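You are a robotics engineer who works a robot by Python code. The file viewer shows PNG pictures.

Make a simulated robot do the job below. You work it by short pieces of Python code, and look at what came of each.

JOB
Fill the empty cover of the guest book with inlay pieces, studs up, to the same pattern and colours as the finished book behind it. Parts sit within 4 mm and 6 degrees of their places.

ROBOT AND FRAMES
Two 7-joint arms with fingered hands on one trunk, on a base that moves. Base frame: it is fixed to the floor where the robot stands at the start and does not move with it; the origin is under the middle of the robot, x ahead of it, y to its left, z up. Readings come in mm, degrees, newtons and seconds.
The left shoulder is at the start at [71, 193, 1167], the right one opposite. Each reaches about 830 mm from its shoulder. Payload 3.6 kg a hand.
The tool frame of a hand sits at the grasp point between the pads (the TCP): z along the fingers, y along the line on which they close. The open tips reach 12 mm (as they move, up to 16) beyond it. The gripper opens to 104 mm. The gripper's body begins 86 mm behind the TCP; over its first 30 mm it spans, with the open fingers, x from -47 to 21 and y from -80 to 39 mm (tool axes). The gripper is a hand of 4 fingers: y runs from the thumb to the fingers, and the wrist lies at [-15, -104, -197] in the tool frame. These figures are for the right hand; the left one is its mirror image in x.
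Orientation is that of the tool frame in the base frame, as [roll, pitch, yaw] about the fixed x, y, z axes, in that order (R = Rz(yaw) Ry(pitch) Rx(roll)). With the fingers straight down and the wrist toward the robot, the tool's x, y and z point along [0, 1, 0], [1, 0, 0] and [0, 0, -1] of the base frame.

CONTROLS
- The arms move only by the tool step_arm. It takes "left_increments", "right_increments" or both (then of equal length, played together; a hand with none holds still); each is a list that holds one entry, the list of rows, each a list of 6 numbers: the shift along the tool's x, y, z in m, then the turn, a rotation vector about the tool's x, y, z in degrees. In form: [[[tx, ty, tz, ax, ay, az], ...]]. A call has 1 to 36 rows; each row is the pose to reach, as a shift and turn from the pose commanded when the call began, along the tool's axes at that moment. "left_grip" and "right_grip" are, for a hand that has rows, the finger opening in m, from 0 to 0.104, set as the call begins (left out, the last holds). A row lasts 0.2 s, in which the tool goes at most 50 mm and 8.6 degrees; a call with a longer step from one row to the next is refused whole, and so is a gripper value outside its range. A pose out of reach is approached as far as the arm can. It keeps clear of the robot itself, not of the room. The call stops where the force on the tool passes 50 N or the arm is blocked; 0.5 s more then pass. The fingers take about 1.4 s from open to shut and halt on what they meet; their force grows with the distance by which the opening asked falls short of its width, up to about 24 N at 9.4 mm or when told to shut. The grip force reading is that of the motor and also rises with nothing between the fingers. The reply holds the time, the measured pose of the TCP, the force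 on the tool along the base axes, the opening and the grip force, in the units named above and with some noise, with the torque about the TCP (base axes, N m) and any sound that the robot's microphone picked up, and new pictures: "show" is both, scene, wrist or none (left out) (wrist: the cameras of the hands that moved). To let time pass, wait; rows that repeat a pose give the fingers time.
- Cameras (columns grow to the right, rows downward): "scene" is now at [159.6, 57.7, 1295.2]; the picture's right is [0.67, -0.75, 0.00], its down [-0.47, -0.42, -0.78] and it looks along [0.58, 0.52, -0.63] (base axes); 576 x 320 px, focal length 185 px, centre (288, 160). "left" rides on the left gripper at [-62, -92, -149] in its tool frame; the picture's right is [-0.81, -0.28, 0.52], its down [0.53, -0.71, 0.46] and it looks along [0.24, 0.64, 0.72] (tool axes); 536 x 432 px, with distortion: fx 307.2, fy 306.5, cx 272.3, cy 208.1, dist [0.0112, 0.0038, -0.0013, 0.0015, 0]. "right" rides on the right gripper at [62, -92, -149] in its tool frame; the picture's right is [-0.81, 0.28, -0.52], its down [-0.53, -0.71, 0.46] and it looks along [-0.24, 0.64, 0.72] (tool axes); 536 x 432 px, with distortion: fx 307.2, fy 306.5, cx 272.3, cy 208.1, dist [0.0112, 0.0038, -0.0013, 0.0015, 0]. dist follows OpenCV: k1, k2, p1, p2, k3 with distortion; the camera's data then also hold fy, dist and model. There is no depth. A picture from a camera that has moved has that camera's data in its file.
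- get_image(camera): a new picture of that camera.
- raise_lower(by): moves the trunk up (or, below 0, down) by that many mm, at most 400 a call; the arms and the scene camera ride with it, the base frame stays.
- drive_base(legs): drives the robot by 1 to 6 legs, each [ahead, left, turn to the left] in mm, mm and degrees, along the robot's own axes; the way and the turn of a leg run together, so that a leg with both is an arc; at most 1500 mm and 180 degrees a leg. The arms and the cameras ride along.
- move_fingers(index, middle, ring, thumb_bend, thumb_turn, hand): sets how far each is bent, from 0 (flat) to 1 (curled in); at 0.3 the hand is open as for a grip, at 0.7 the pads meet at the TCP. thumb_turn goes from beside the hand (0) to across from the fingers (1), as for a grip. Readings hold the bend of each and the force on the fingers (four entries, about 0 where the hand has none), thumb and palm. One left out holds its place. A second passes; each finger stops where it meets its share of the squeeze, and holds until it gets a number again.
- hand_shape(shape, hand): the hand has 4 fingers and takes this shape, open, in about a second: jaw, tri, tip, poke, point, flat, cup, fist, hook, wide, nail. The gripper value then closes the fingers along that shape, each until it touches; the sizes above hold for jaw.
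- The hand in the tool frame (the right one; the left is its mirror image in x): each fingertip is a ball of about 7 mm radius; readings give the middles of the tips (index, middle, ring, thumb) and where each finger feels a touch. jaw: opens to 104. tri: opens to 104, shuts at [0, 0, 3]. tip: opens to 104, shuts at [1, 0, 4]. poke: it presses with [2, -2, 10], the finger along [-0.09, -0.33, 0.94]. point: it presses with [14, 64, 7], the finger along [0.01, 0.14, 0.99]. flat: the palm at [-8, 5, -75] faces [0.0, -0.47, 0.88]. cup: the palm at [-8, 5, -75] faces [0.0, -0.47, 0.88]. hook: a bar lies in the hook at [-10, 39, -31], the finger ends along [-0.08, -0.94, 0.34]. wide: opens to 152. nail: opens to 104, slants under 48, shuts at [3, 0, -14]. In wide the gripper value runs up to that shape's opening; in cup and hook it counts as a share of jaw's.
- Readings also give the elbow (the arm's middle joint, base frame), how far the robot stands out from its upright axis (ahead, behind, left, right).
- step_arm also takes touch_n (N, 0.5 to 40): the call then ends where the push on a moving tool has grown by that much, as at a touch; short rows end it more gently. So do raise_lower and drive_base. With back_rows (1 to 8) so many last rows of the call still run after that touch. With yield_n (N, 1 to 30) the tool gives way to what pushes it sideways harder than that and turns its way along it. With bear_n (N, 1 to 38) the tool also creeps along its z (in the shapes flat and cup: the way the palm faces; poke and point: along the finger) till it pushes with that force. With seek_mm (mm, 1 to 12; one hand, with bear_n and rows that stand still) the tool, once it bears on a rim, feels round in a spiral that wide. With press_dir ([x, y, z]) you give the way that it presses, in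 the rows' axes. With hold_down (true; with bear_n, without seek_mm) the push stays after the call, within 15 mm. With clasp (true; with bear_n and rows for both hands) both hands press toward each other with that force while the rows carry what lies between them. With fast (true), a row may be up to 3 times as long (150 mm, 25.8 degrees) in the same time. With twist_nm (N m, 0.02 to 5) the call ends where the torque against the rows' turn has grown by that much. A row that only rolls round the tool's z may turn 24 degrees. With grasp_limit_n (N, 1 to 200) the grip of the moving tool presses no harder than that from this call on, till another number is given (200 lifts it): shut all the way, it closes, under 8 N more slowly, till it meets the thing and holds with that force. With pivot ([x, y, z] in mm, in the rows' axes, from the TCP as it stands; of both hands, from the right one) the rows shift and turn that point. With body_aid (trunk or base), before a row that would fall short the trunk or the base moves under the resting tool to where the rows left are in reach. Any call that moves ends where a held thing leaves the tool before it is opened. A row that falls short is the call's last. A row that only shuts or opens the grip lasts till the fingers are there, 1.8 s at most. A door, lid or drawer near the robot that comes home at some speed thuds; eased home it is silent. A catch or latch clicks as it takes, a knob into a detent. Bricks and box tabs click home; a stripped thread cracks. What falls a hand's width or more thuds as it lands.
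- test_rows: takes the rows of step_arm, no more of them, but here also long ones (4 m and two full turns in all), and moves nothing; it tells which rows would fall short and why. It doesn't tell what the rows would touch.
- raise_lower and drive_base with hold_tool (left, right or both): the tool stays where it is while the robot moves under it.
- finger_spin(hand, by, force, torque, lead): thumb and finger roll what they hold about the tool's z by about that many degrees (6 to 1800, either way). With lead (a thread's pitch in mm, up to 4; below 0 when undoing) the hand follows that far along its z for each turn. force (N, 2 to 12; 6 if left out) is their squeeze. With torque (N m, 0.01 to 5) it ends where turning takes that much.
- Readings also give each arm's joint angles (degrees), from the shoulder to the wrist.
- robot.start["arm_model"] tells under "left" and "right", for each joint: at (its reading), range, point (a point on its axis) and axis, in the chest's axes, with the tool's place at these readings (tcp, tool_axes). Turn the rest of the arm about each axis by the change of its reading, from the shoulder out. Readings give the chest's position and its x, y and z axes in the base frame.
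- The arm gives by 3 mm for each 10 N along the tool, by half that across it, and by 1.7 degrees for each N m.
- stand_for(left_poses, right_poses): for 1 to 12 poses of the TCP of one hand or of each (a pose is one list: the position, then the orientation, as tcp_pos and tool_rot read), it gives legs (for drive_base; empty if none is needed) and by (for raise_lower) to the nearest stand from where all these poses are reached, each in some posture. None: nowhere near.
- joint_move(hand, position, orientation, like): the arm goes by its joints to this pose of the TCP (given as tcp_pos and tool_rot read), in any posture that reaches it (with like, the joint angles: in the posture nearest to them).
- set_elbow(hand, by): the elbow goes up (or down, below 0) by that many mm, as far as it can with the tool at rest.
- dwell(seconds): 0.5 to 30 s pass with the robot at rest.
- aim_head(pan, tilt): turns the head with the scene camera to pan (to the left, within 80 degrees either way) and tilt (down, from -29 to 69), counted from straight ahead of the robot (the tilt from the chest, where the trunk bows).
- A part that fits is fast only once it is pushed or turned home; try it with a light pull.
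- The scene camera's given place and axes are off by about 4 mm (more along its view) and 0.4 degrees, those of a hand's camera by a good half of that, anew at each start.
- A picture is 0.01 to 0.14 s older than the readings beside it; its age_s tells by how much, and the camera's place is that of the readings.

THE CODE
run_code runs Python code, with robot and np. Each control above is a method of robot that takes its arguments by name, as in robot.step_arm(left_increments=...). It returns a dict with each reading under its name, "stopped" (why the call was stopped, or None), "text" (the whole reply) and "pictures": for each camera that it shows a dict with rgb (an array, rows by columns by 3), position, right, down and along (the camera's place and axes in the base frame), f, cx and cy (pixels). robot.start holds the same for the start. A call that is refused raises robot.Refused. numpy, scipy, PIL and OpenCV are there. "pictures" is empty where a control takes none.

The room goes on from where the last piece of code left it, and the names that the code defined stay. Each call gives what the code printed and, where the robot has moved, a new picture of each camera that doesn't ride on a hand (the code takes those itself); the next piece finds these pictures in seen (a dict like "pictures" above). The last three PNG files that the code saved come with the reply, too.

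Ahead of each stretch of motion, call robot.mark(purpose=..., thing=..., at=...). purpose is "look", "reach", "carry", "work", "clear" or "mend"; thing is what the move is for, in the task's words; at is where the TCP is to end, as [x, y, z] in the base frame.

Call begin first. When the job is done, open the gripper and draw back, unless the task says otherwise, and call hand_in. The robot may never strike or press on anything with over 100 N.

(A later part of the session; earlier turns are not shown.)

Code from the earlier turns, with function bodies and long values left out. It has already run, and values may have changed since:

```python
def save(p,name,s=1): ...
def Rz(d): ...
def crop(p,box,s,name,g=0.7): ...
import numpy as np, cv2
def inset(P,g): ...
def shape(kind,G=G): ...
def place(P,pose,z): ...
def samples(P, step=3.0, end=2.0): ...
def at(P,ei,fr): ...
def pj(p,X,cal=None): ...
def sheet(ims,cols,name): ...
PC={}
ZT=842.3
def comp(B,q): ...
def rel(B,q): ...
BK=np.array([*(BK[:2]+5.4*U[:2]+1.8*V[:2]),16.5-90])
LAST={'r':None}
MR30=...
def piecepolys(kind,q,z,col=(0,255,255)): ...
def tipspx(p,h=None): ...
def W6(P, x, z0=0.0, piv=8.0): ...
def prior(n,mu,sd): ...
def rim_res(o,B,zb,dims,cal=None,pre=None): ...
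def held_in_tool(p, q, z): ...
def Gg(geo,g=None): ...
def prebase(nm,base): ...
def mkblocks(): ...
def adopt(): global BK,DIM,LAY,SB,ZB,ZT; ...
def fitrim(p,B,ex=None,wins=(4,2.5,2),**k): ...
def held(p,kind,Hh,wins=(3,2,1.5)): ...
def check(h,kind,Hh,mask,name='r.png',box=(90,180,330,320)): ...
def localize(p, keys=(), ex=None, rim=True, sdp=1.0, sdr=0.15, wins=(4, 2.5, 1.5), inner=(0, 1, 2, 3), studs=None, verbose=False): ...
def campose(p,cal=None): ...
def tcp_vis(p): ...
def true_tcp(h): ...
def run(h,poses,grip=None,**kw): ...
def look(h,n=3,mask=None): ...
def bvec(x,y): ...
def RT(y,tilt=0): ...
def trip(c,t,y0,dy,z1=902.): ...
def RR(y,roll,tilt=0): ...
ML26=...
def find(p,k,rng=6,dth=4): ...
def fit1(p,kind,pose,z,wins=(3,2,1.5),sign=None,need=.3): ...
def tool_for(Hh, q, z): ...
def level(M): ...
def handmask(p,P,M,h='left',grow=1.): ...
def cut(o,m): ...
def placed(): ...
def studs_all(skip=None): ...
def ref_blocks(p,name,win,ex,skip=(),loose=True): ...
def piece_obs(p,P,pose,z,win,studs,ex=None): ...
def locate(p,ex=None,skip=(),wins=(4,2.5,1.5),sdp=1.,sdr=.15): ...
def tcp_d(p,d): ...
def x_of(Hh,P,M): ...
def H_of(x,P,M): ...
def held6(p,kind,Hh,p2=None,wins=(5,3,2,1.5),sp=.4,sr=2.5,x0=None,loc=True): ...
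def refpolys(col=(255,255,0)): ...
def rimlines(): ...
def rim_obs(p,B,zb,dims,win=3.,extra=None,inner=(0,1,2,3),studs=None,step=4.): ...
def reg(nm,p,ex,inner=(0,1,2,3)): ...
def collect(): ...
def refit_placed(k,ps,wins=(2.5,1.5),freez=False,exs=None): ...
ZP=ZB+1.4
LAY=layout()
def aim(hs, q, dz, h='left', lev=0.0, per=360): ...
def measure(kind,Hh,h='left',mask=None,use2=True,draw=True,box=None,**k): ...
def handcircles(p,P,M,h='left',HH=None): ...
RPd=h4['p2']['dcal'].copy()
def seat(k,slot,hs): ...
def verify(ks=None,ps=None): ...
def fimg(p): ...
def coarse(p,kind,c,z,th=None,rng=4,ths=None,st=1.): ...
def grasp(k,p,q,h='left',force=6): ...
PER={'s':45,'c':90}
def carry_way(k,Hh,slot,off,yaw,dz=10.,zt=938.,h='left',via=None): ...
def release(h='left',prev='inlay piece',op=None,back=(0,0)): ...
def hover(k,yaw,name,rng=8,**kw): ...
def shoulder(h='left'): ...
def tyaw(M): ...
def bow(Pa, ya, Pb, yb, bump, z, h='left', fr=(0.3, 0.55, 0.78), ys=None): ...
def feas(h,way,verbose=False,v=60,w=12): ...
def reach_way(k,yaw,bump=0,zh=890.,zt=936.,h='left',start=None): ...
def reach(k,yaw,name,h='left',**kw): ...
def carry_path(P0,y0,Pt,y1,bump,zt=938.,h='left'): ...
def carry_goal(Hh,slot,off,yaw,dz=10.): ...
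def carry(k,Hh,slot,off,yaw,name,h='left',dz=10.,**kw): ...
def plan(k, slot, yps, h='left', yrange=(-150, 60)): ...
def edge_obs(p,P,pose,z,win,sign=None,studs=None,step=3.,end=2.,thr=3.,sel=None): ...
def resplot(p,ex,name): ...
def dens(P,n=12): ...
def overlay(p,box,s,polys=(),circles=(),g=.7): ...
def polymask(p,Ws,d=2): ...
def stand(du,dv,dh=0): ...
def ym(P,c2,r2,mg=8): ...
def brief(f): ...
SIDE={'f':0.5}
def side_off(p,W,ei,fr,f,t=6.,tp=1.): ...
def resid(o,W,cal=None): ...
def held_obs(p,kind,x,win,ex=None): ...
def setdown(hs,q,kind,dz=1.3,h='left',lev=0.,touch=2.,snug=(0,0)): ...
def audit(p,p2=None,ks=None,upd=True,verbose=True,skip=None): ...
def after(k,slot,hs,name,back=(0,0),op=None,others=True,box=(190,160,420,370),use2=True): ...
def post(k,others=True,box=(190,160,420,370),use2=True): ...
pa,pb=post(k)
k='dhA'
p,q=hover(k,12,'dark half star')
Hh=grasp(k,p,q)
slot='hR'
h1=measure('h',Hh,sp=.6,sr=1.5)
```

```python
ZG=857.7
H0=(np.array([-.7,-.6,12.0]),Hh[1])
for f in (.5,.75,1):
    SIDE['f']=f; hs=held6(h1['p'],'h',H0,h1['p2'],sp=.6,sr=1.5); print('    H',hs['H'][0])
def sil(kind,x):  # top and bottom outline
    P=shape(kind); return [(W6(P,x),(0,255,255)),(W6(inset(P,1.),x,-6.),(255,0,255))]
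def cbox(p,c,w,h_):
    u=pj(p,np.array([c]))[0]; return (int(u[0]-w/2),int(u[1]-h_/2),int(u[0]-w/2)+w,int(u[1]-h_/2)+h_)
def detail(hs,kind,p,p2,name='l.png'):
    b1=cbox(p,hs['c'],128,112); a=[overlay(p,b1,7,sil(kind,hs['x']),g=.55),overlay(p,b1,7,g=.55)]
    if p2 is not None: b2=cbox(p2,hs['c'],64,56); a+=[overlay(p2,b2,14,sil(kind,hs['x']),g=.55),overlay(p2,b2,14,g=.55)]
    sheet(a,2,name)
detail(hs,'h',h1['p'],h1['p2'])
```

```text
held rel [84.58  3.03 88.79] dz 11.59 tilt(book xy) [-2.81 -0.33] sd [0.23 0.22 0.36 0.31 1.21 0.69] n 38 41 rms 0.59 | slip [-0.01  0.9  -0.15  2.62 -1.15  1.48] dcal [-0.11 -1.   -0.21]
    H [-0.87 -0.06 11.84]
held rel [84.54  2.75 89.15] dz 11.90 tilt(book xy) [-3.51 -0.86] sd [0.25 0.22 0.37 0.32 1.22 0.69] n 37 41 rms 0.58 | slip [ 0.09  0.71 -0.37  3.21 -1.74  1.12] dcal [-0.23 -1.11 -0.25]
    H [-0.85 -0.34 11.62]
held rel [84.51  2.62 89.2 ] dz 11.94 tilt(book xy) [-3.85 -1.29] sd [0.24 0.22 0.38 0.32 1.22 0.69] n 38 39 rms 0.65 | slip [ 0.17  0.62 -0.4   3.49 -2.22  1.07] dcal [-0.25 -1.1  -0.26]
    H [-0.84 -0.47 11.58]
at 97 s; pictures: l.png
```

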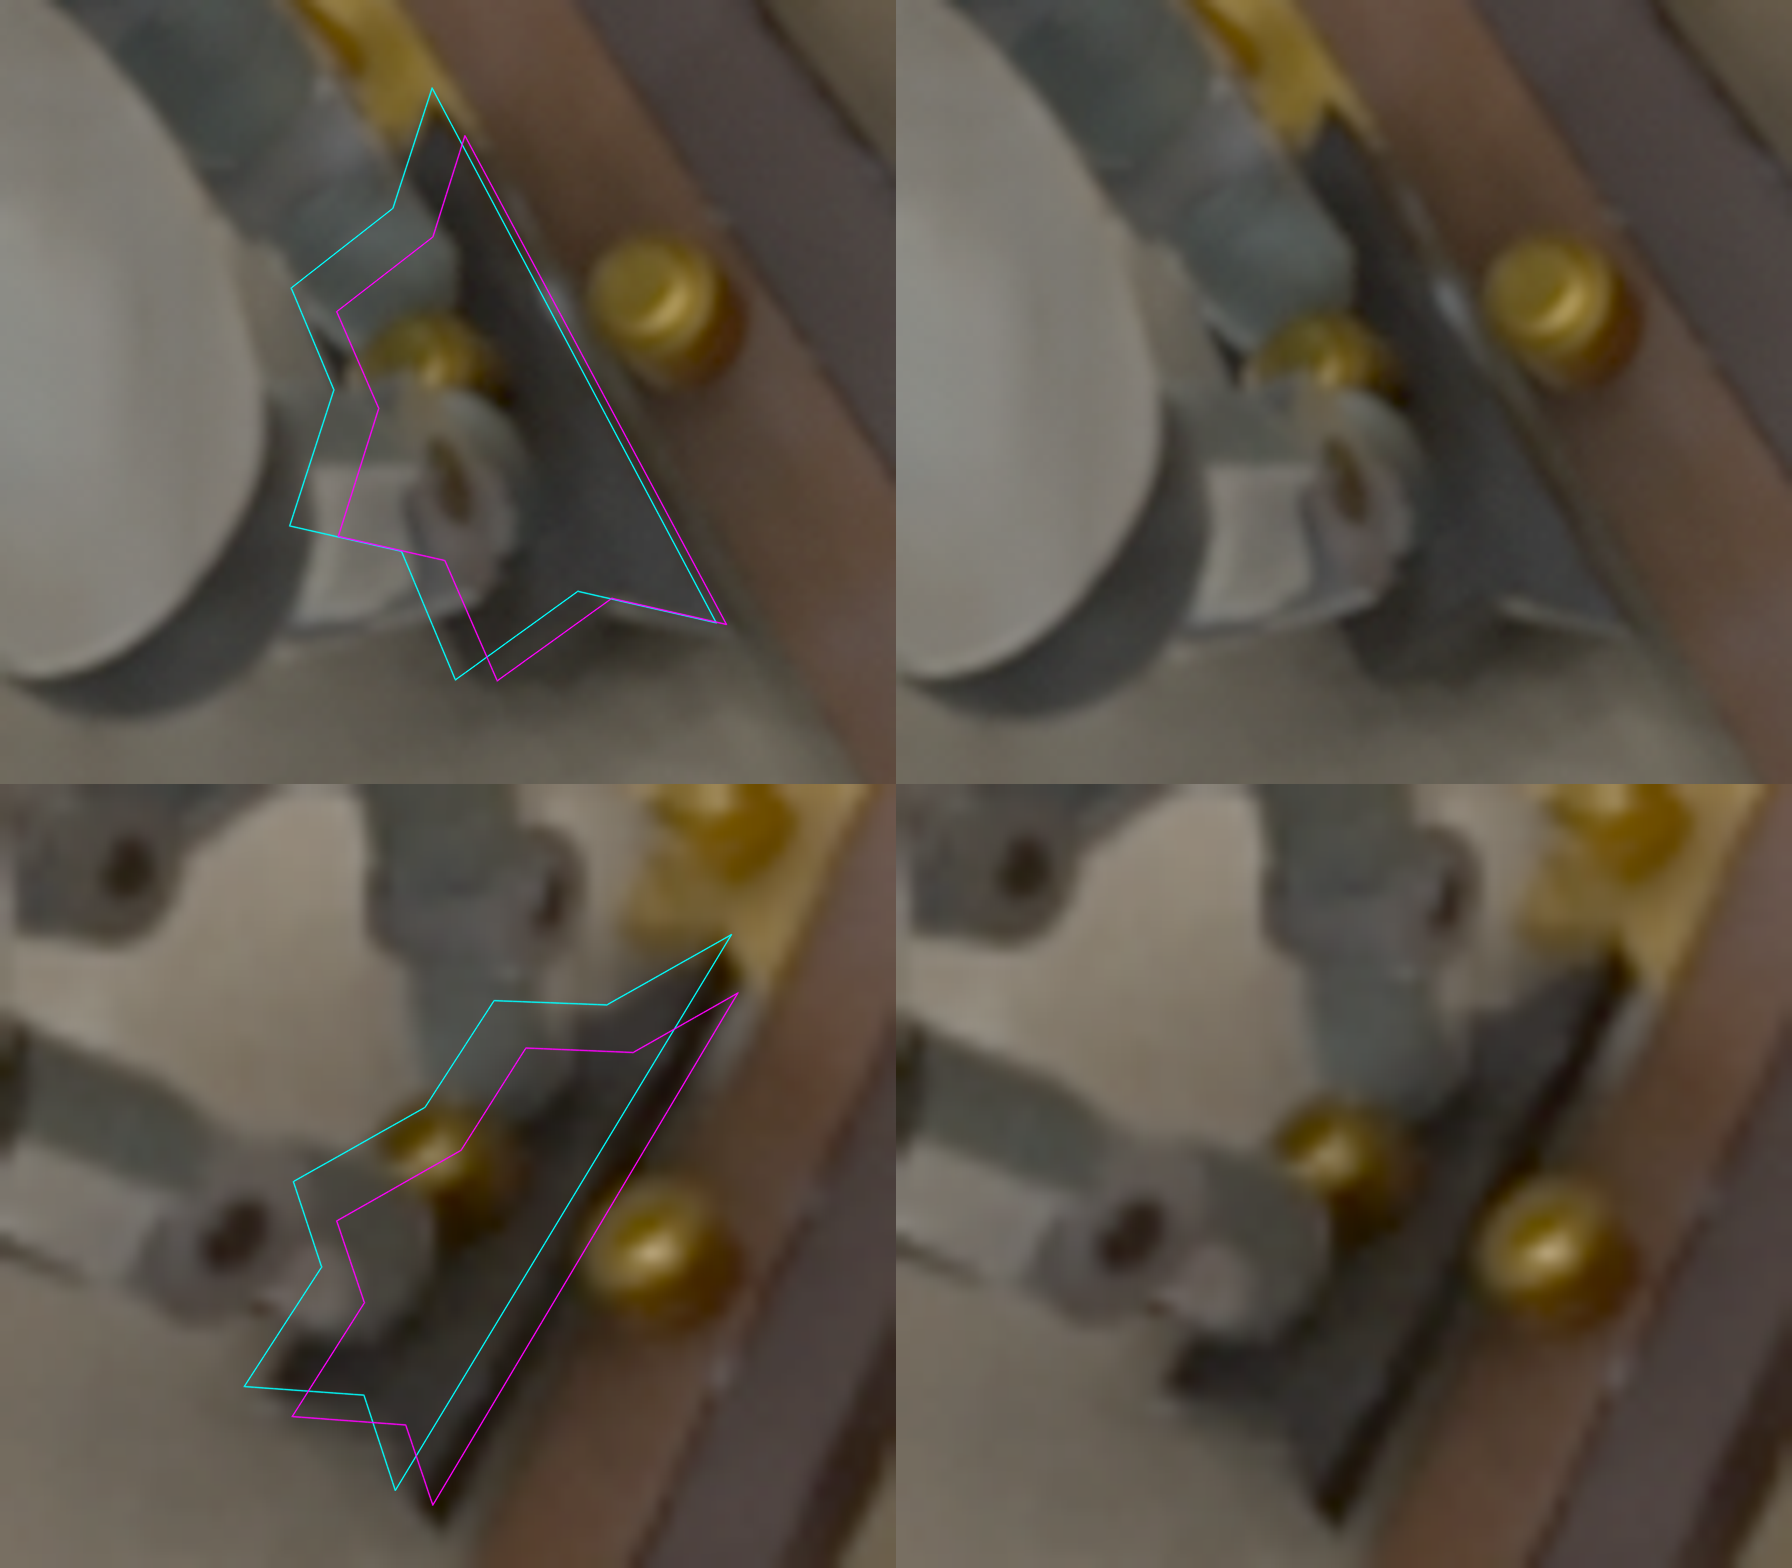

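```python
SIDE['f']=.75; hs=held6(h1['p'],'h',H0,h1['p2'],sp=.6,sr=1.5); hs['cmd']=h1['cmd']
r=setdown(hs,(83.8,.2,90),'h',snug=(.8,0),lev=.5); print(r['stopped'])
SIDE['f']=.3; h2=measure('h',hs['H'],sp=.5,sr=1.5); detail(h2,'h',h2['p'],h2['p2'],'s.png')
```

```text
held rel [84.54  2.75 89.15] dz 11.90 tilt(book xy) [-3.51 -0.86] sd [0.25 0.22 0.37 0.32 1.22 0.69] n 37 41 rms 0.58 | slip [ 0.09  0.71 -0.37  3.21 -1.74  1.12] dcal [-0.23 -1.11 -0.25]
left t 99.5 STOP pos [612.93 101.6  902.69] yaw 10.0 err [0.35 0.34 1.44] [-0.01 -0.05 -0.31] rd [-0.03 -0.2   0.31] F [-0.3, 0.1, 0.6] open 6.9 grip 5.9
   q [89.6, 1.6, -99.7, 108.4, 30.2, -101.5, 107.9] elbow [531.4, 382.0, 1118.1] ff [5.4, 5.7] tips [[-1.4, 10.4, 3.9], [0.1, -11.6, 2.8]]
   >> left joints allow a turn about the tool's z of: [90.0, -70.0]
   >> stopped in row 7 (left hand): the force on the tool changed by as much as was asked; the commanded pose now lies on the row's line, as far along as th
stopped in row 7 (left hand): the force on the tool changed by as much as was asked; the commanded pose now lies on the row's line, as far along as the tool got
held rel [84.21  0.07 91.15] dz 1.40 tilt(book xy) [-1.81  0.49] sd [0.19 0.21 0.33 0.31 1.12 0.73] n 41 46 rms 0.65 | slip [-0.48 -0.41  0.21  0.38  1.17 -1.45] dcal [ 0.34 -0.32  0.57]
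at 100 s; pictures: scene, l.png, r.png, s.png
```

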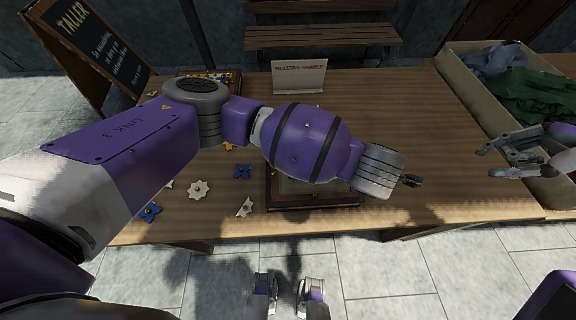

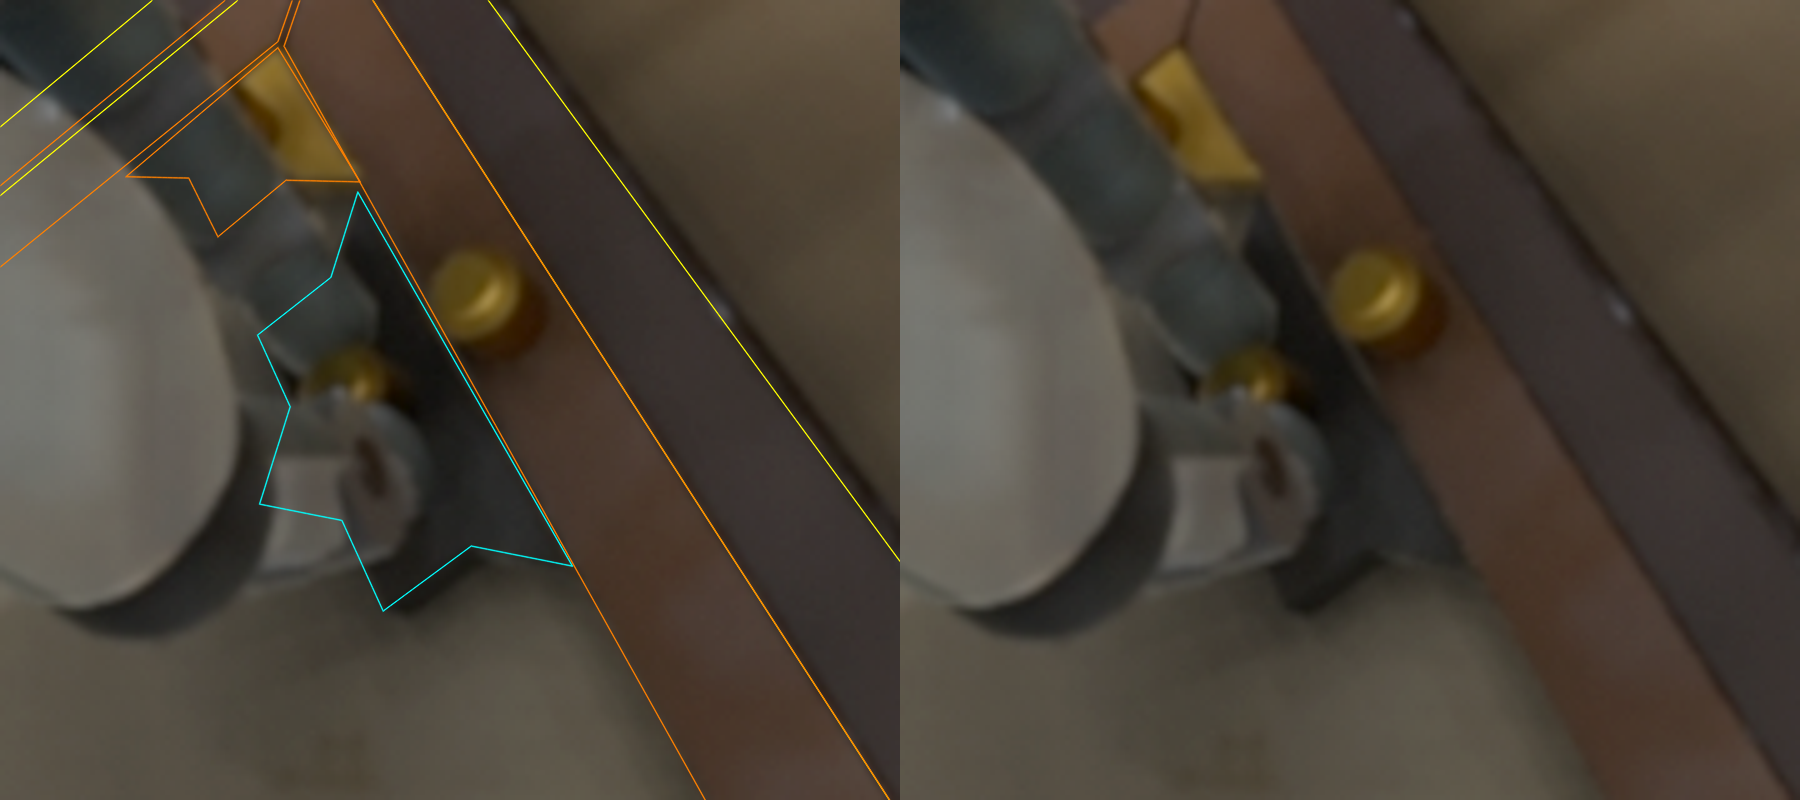

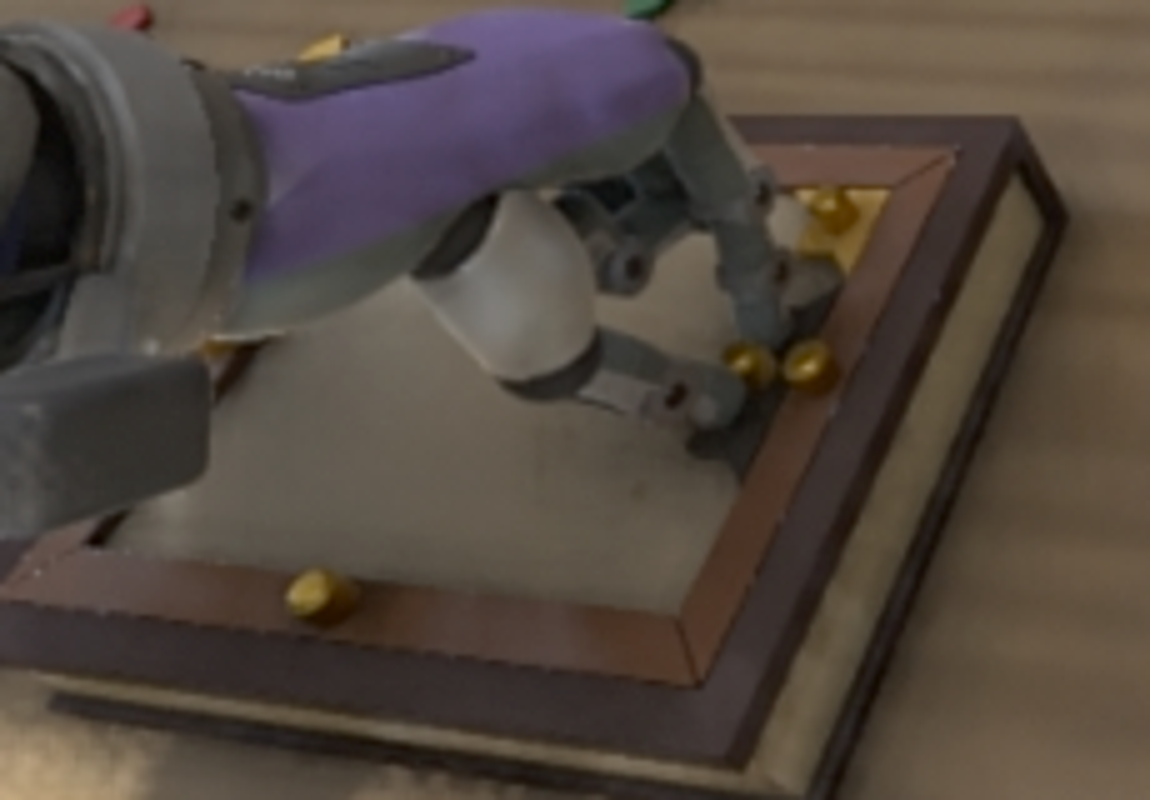

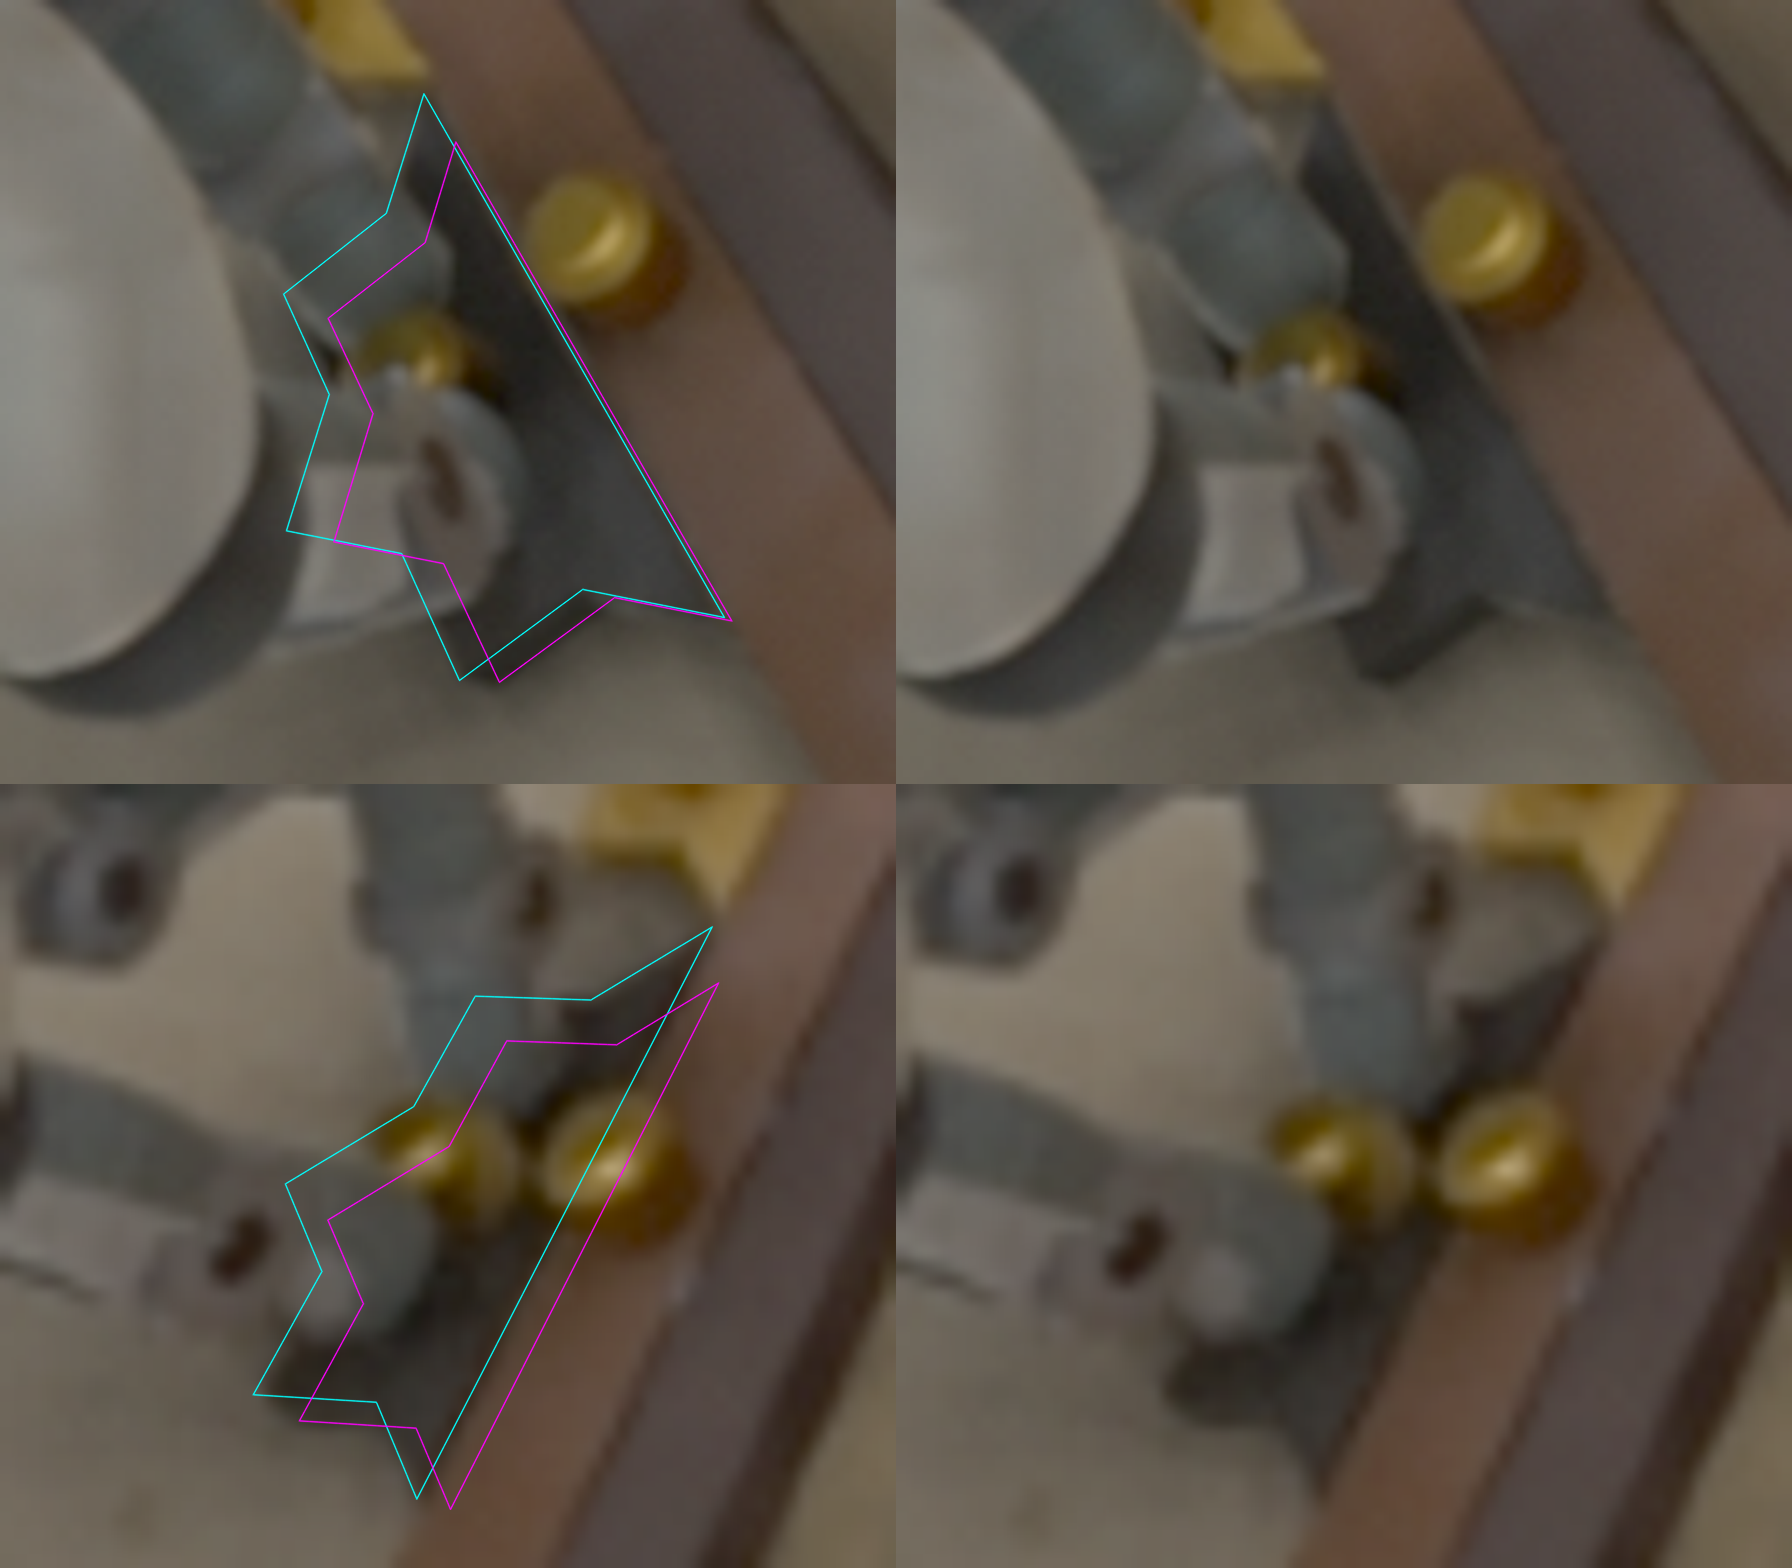

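```python
def detail(hs,kind,p,p2,name='l.png',w=(128,112)):
    b1=cbox(p,hs['c'],*w); a=[overlay(p,b1,5,sil(kind,hs['x'])+refpolys(),g=.55),overlay(p,b1,5,g=.55)]
    if p2 is not None: b2=cbox(p2,hs['c'],w[0]//2,w[1]//2); a+=[overlay(p2,b2,10,sil(kind,hs['x']),g=.55),overlay(p2,b2,10,g=.55)]
    sheet(a,2,name)
def post(k,others=True,box=(190,160,420,370),use2=True,name='a.png'):
    p=look('left',4,ML26); p2=look('right',3,MR30) if use2 else None
    def near(j):
        A=place(shape(PC[j]['kind']),PC[j]['pose'],0); B=place(shape(PC[k]['kind']),PC[k]['pose'],0)
        A=at(A,*samples(shape(PC[j]['kind']))); B=at(B,*samples(shape(PC[k]['kind'])))
        return (np.linalg.norm(A[:,None]-B[None],axis=2).min(1)<3.5).sum()>3
    audit(p,p2,[k]+([j for j in placed() if j!=k and near(j)] if others else []))
    a=[overlay(p,box,3,refpolys()),overlay(p,box,3)]
    if p2 is not None: b2=cbox(p2,np.r_[PC[k]['pose'][:2],ZP],115,105); a.append(overlay(p2,b2,6))
    sheet(a,len(a),name); return p,p2
def err(k):
    d=PC[k]; e=rel(BK,d['pose'])-LAY[d['slot']][1]; per=PER.get(d['kind'],360); e[2]=(e[2]+per/2)%per-per/2; return e
def good(k): e=err(k); return np.abs(e[:2]).max()<1.6 and abs(e[2])<3
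def hover(k,yaw,name,rng=8,**kw):
    reach(k,yaw,name,**kw); p=look('left',4,ML26); q=find(p,k,rng=rng,dth=6)
    overlay(p,(210,200,430,370),4,piecepolys(PC[k]['kind'],PC[k]['pose'] if q is None else q,ZT)).save('l.png'); return p,q
pa,pb=after(k,slot,h2,'dark half star')
assert good(k)
k='yhB'; p,q=hover(k,15,'yellow half star')
```

```text
left t 101.9  pos [612.84 101.84 923.88] yaw 10.1 err [-0.09  0.24  0.2 ] [-0.08 -0.05  0.12] rd [ 0.26 -0.04  0.22] F [0.0, -0.2, -0.8] open 23.8 grip 0.0
   q [90.9, 1.7, -97.2, 110.2, 32.0, -103.8, 107.1] elbow [535.7, 383.6, 1127.4] ff [0.0, 0.1] tips [[0.5, 19.4, 4.5], [0.3, -19.5, 2.9]]
   >> left joints allow a turn about the tool's z of: [90.0, -70.0]
   hR err [ 1.39 -2.51  0.01] sd [0.27 0.11 0.24] dz -0.2 [20, 32] moved [-2.12 -1.91 -1.14]
   stripR err [0.85 0.41 0.13] sd [0.13 0.05 0.05] dz -0.4 [118, 117] moved [0.97 0.04 0.1 ]
Traceback (most recent call last):
  File "code89", line 22, in <module>
    assert good(k)
           ~~~~^^^
AssertionError
at 102 s; pictures: scene
```

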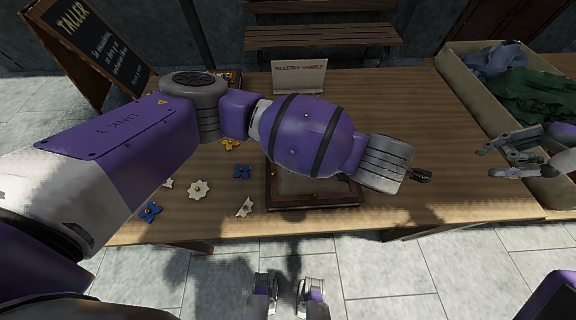

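```python
x=np.r_[h2['c'][:2],ZP+8,h2['x'][3],0,0]; hs=dict(c=np.r_[h2['c'][:2],ZP],x=x)
detail(hs,'h',pa,pb,w=(160,140))
```

```text
at 102 s; pictures: l.png
```

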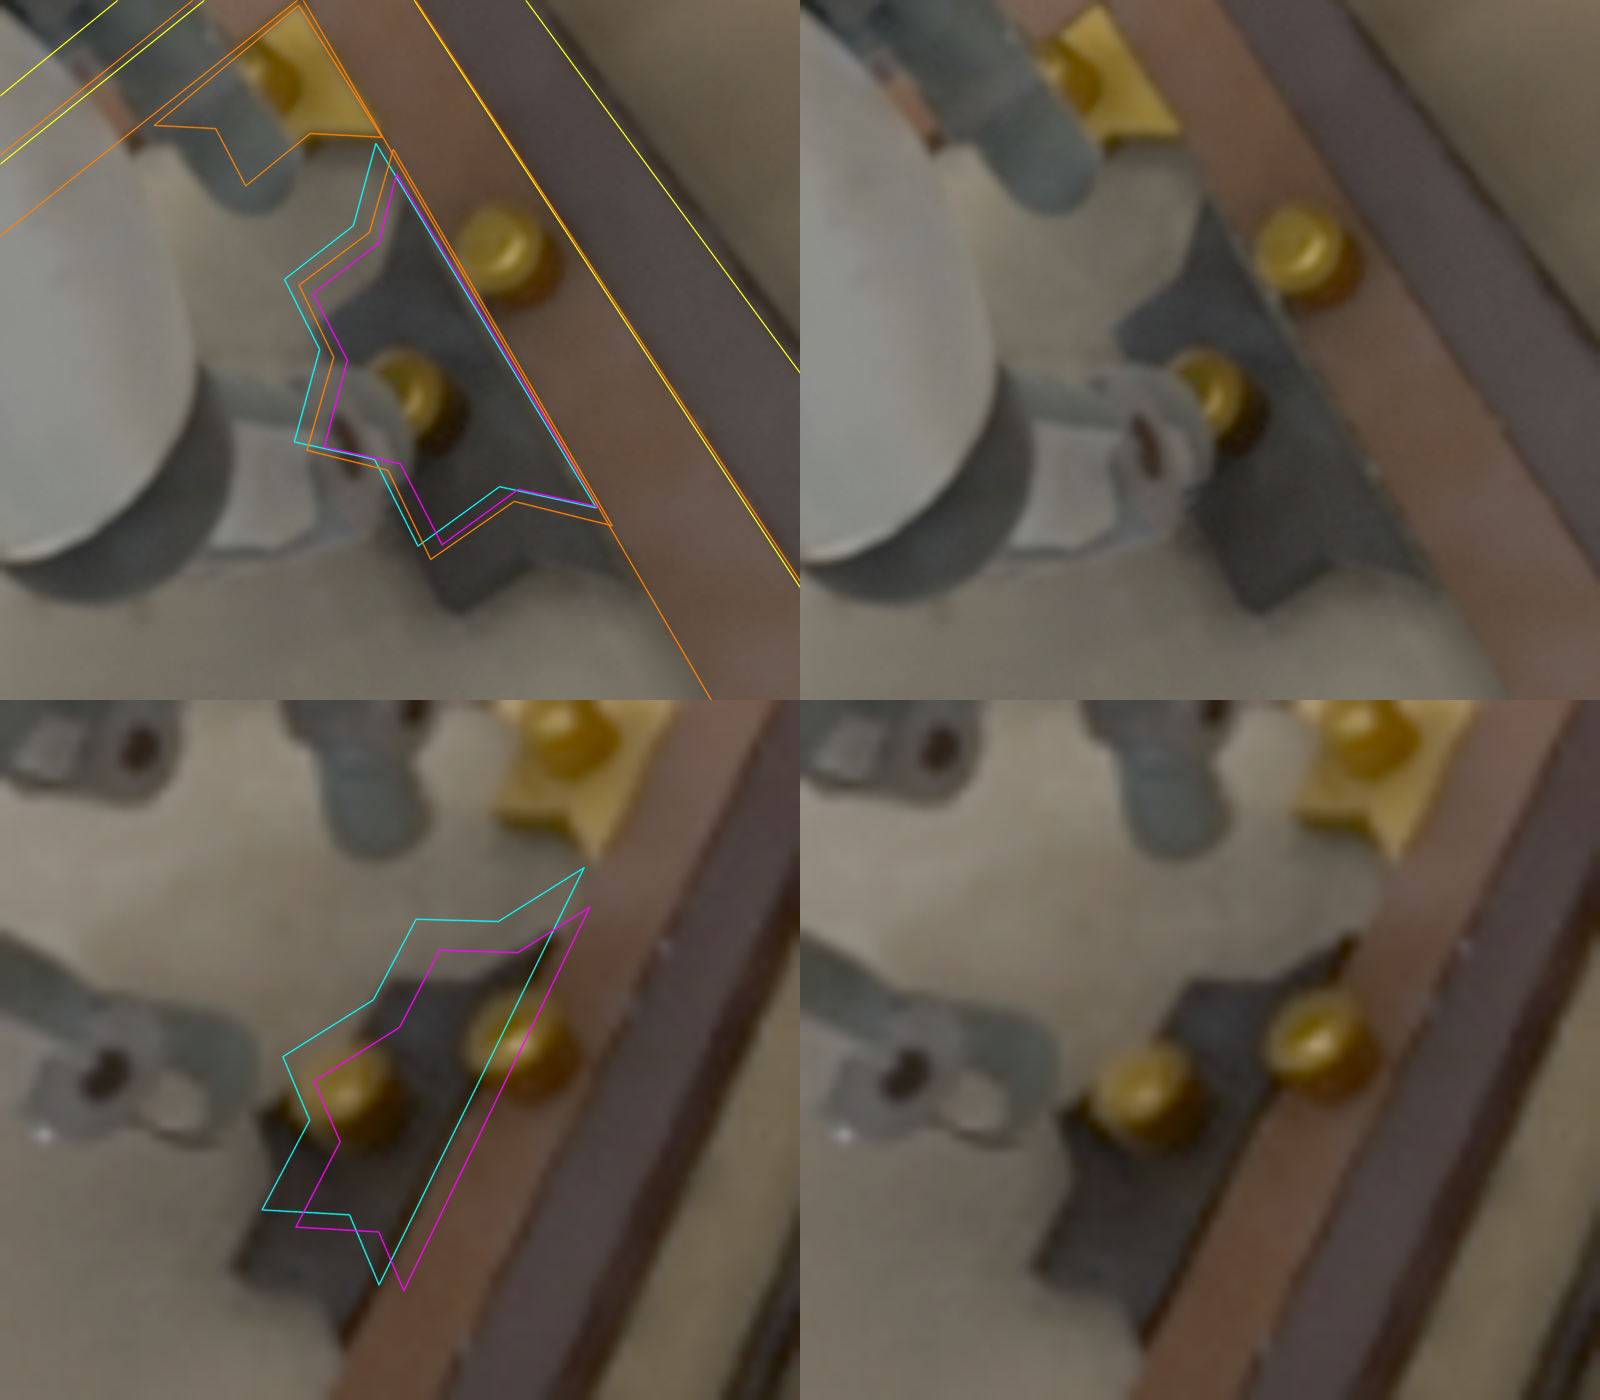

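```python
def fit_at(p,p2,k,q0,z=ZP,f=.6,sp=3.):
    # fit a lying piece, side walls included, itself not used as a reference
    d=PC[k]; s_=d.pop('slot',None); d['held']=True; f0=SIDE['f']; SIDE['f']=f
    P,M=tcp_d(p,p['dcal']); H=(M.T@(np.r_[q0[:2],z]-P),M.T@Rz(q0[2]))
    hs=held6(p,d['kind'],H,p2,sp=sp,sr=1.); SIDE['f']=f0; d['held']=False
    if s_: d['slot']=s_
    return hs
q0=comp(BK,np.array([84.3,-9.,90.]))
q0=coarse(pa,'h',q0,ZP,rng=4,ths=q0[2]+np.arange(-3,3.1,1)); print(rel(BK,q0))
PC['ssA']['pose']=comp(BK,np.array(LAY['stripR'][1])+[.65,0,.05])
hs=fit_at(pa,pb,k,q0); detail(hs,'h',pa,pb,w=(160,140))
print(PC[k], LAST['r']['left_touch'])
```

```text
[84.3 -9.  90. ]
held rel [ 84.77 -10.73  90.65] dz 3.06 tilt(book xy) [ 0.71 -0.32] sd [0.17 0.2  0.34 0.24 0.71 0.48] n 54 62 rms 0.80 | slip [-0.78 -1.66 -1.69 -0.72 -0.19 -0.76] dcal [ 0.86 -0.68  0.41]
Traceback (most recent call last):
  File "code91", line 12, in <module>
    print(PC[k], LAST['r']['left_touch'])
                 ~~~~~~~~~^^^^^^^^^^^^^^
KeyError: 'left_touch'
at 102 s; pictures: l.png
```

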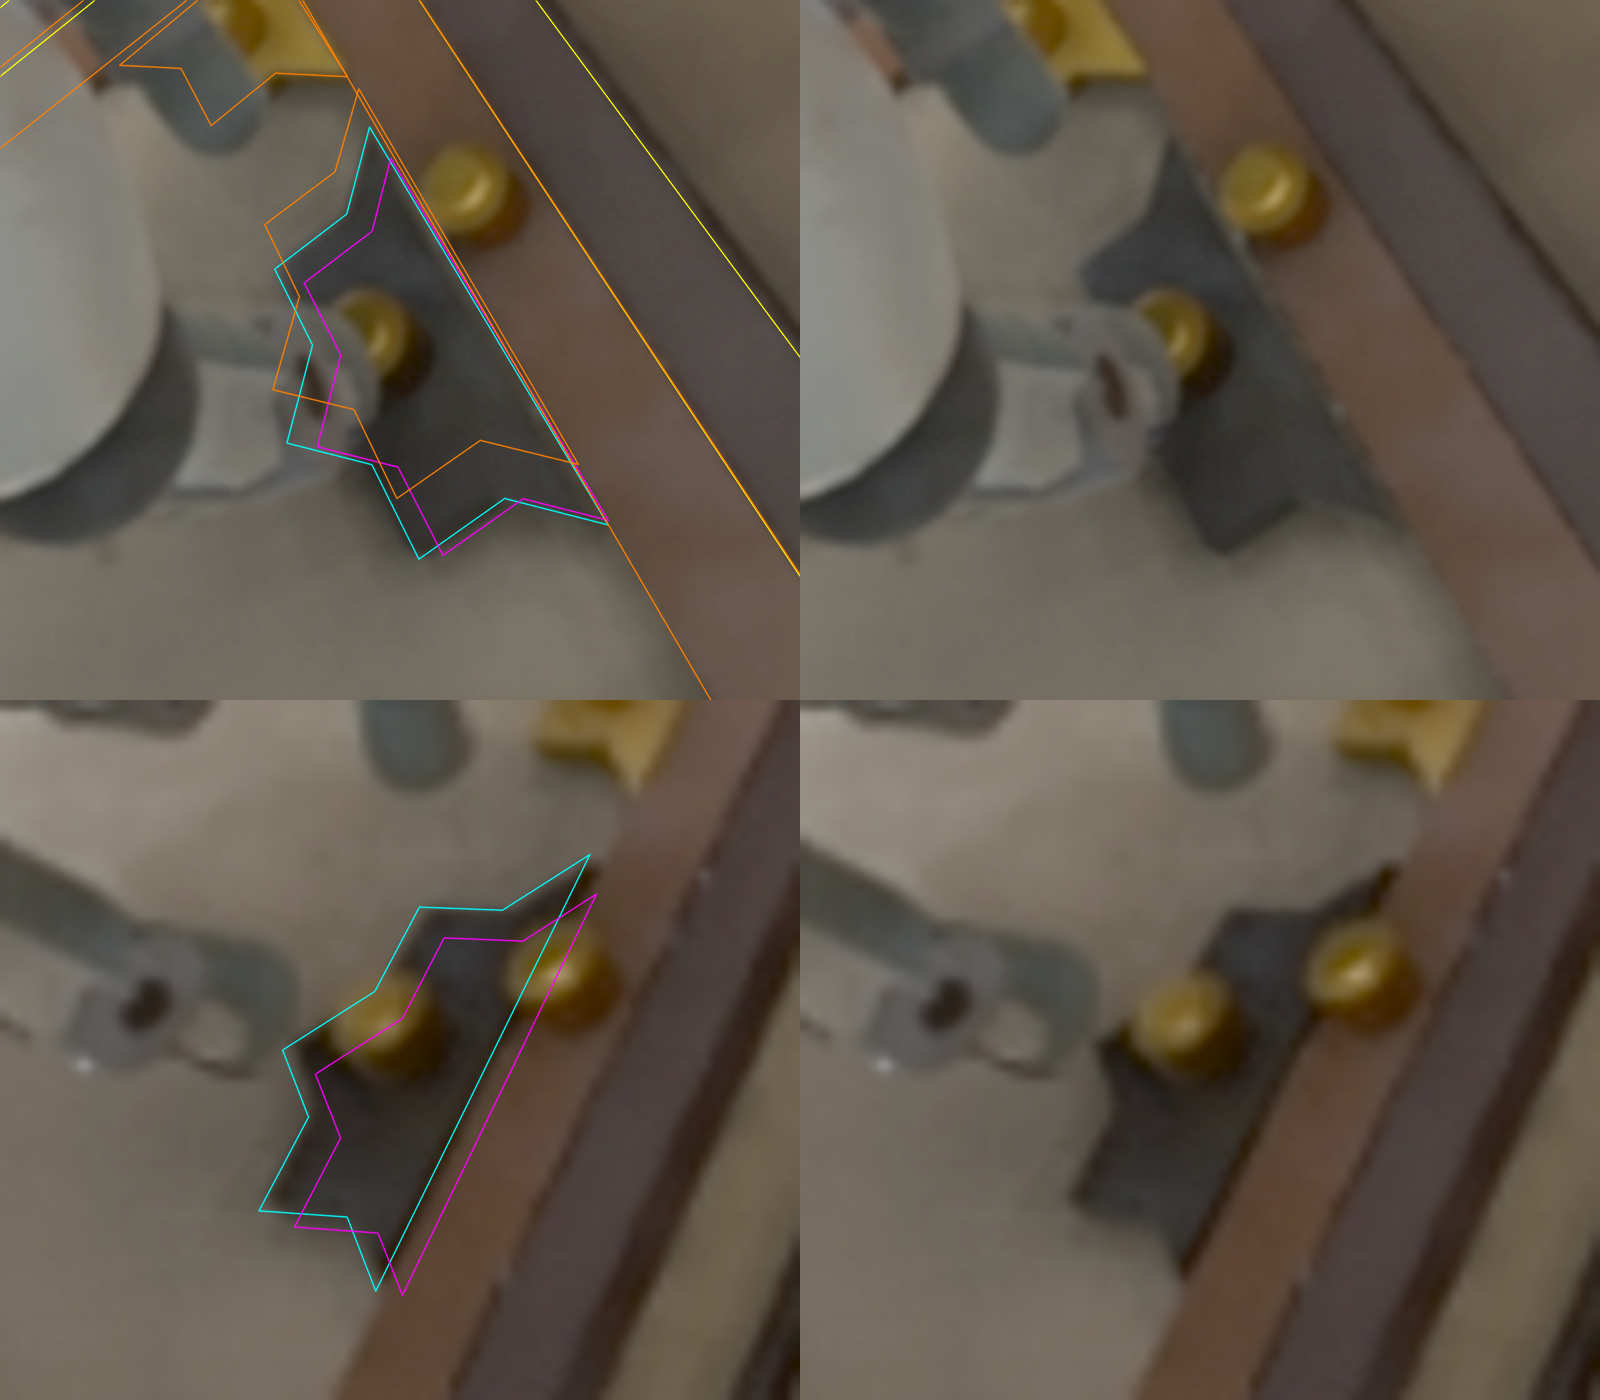

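```python
import cv2
from matplotlib.path import Path as MPath
```

```text
Traceback (most recent call last):
  File "code92", line 2, in <module>
    from matplotlib.path import Path as MPath
ModuleNotFoundError: No module named 'matplotlib'
at 102 s; pictures: none, as the robot has not moved
```

```python
import cv2
def side_off(p,W,ei,fr,f,t=6.,tp=1.):
    X=at(W,ei,fr); T=W[(ei+1)%len(W)]-W[ei]; T/=np.linalg.norm(T,axis=1)[:,None]
    sg=np.sign(np.sum(W[:,0]*np.roll(W[:,1],-1)-W[:,1]*np.roll(W[:,0],-1))); N=sg*np.c_[T[:,1],-T[:,0],0*T[:,0]]
    C=campose(p)[1]; v=C-X; vis=(v*N).sum(1)*t-v[:,2]*tp>0; D=-t*np.array([0,0,1.])-tp*N; frac=np.ones(len(X))
    if X[:,2].min()-t<ZP:
        polys=[place(inset(shape(PC[j]['kind']),-.8),PC[j]['pose'],0)[:,:2].astype('f4') for j in placed() if not PC[j].get('held') and np.linalg.norm(PC[j]['pose'][:2]-W[:,:2].mean(0))<160]
        for i in np.where(vis)[0]:
            for s in np.arange(.1,1.01,.15):
                Y=X[i]+s*D[i]
                if Y[2]>=ZP: continue
                Z=Y+(C-Y)*(ZP-Y[2])/(C[2]-Y[2])
                if any(cv2.pointPolygonTest(Q,(float(Z[0]),float(Z[1])),False)>0 for Q in polys): frac[i]=s-.1; break
    return f*(vis*frac)[:,None]*D,vis
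print(placed())
for f in (.5,.8,1): hs=fit_at(pa,pb,k,q0,f=f)
detail(hs,'h',pa,pb,w=(160,140))
print([k_ for k_ in LAST['r'].keys()])
```

```text
['dhA', 'lsA', 'ssB', 'lsB', 'ssA', 'yqA']
held rel [ 84.44 -10.17  90.72] dz 1.51 tilt(book xy) [1.92 1.09] sd [0.17 0.21 0.35 0.24 0.74 0.51] n 52 63 rms 0.74 | slip [-0.47 -1.4  -0.22 -1.75  1.3  -0.7 ] dcal [ 0.98 -0.58  0.44]
held rel [84.27 -9.9  90.78] dz 1.33 tilt(book xy) [1.45 1.51] sd [0.17 0.21 0.35 0.24 0.73 0.5 ] n 54 63 rms 0.80 | slip [-0.32 -1.08  0.04 -1.26  1.69 -0.75] dcal [ 0.99 -0.57  0.45]
held rel [84.07 -9.69 90.86] dz 1.15 tilt(book xy) [1.1  1.65] sd [0.17 0.21 0.35 0.24 0.73 0.5 ] n 55 64 rms 0.80 | slip [-0.1  -0.85  0.24 -0.91  1.79 -0.81] dcal [ 0.96 -0.6   0.44]
['stopped', 'text', 'clock', 'left_tcp_pos', 'left_tool_rot', 'left_force', 'left_ft_torque', 'left_opening', 'left_gripper_force', 'left_shape', 'left_bend', 'left_finger forces', 'left_fingertips', 'left_joint angles', 'left_elbow', 'right_tcp_pos', 'right_tool_rot', 'right_force', 'right_ft_torque', 'right_opening', 'right_gripper_force', 'right_shape', 'right_bend', 'right_finger forces', 'right_fingertips', 'right_joint angles', 'right_elbow', "left joints allow a turn about the tool's z of", 'trunk travel left (down, up)', 'robot x, y, heading', 'stands out', 'chest position', 'chest axes', 'head pan, tilt', 'pictures']
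at 102 s; pictures: l.png
```

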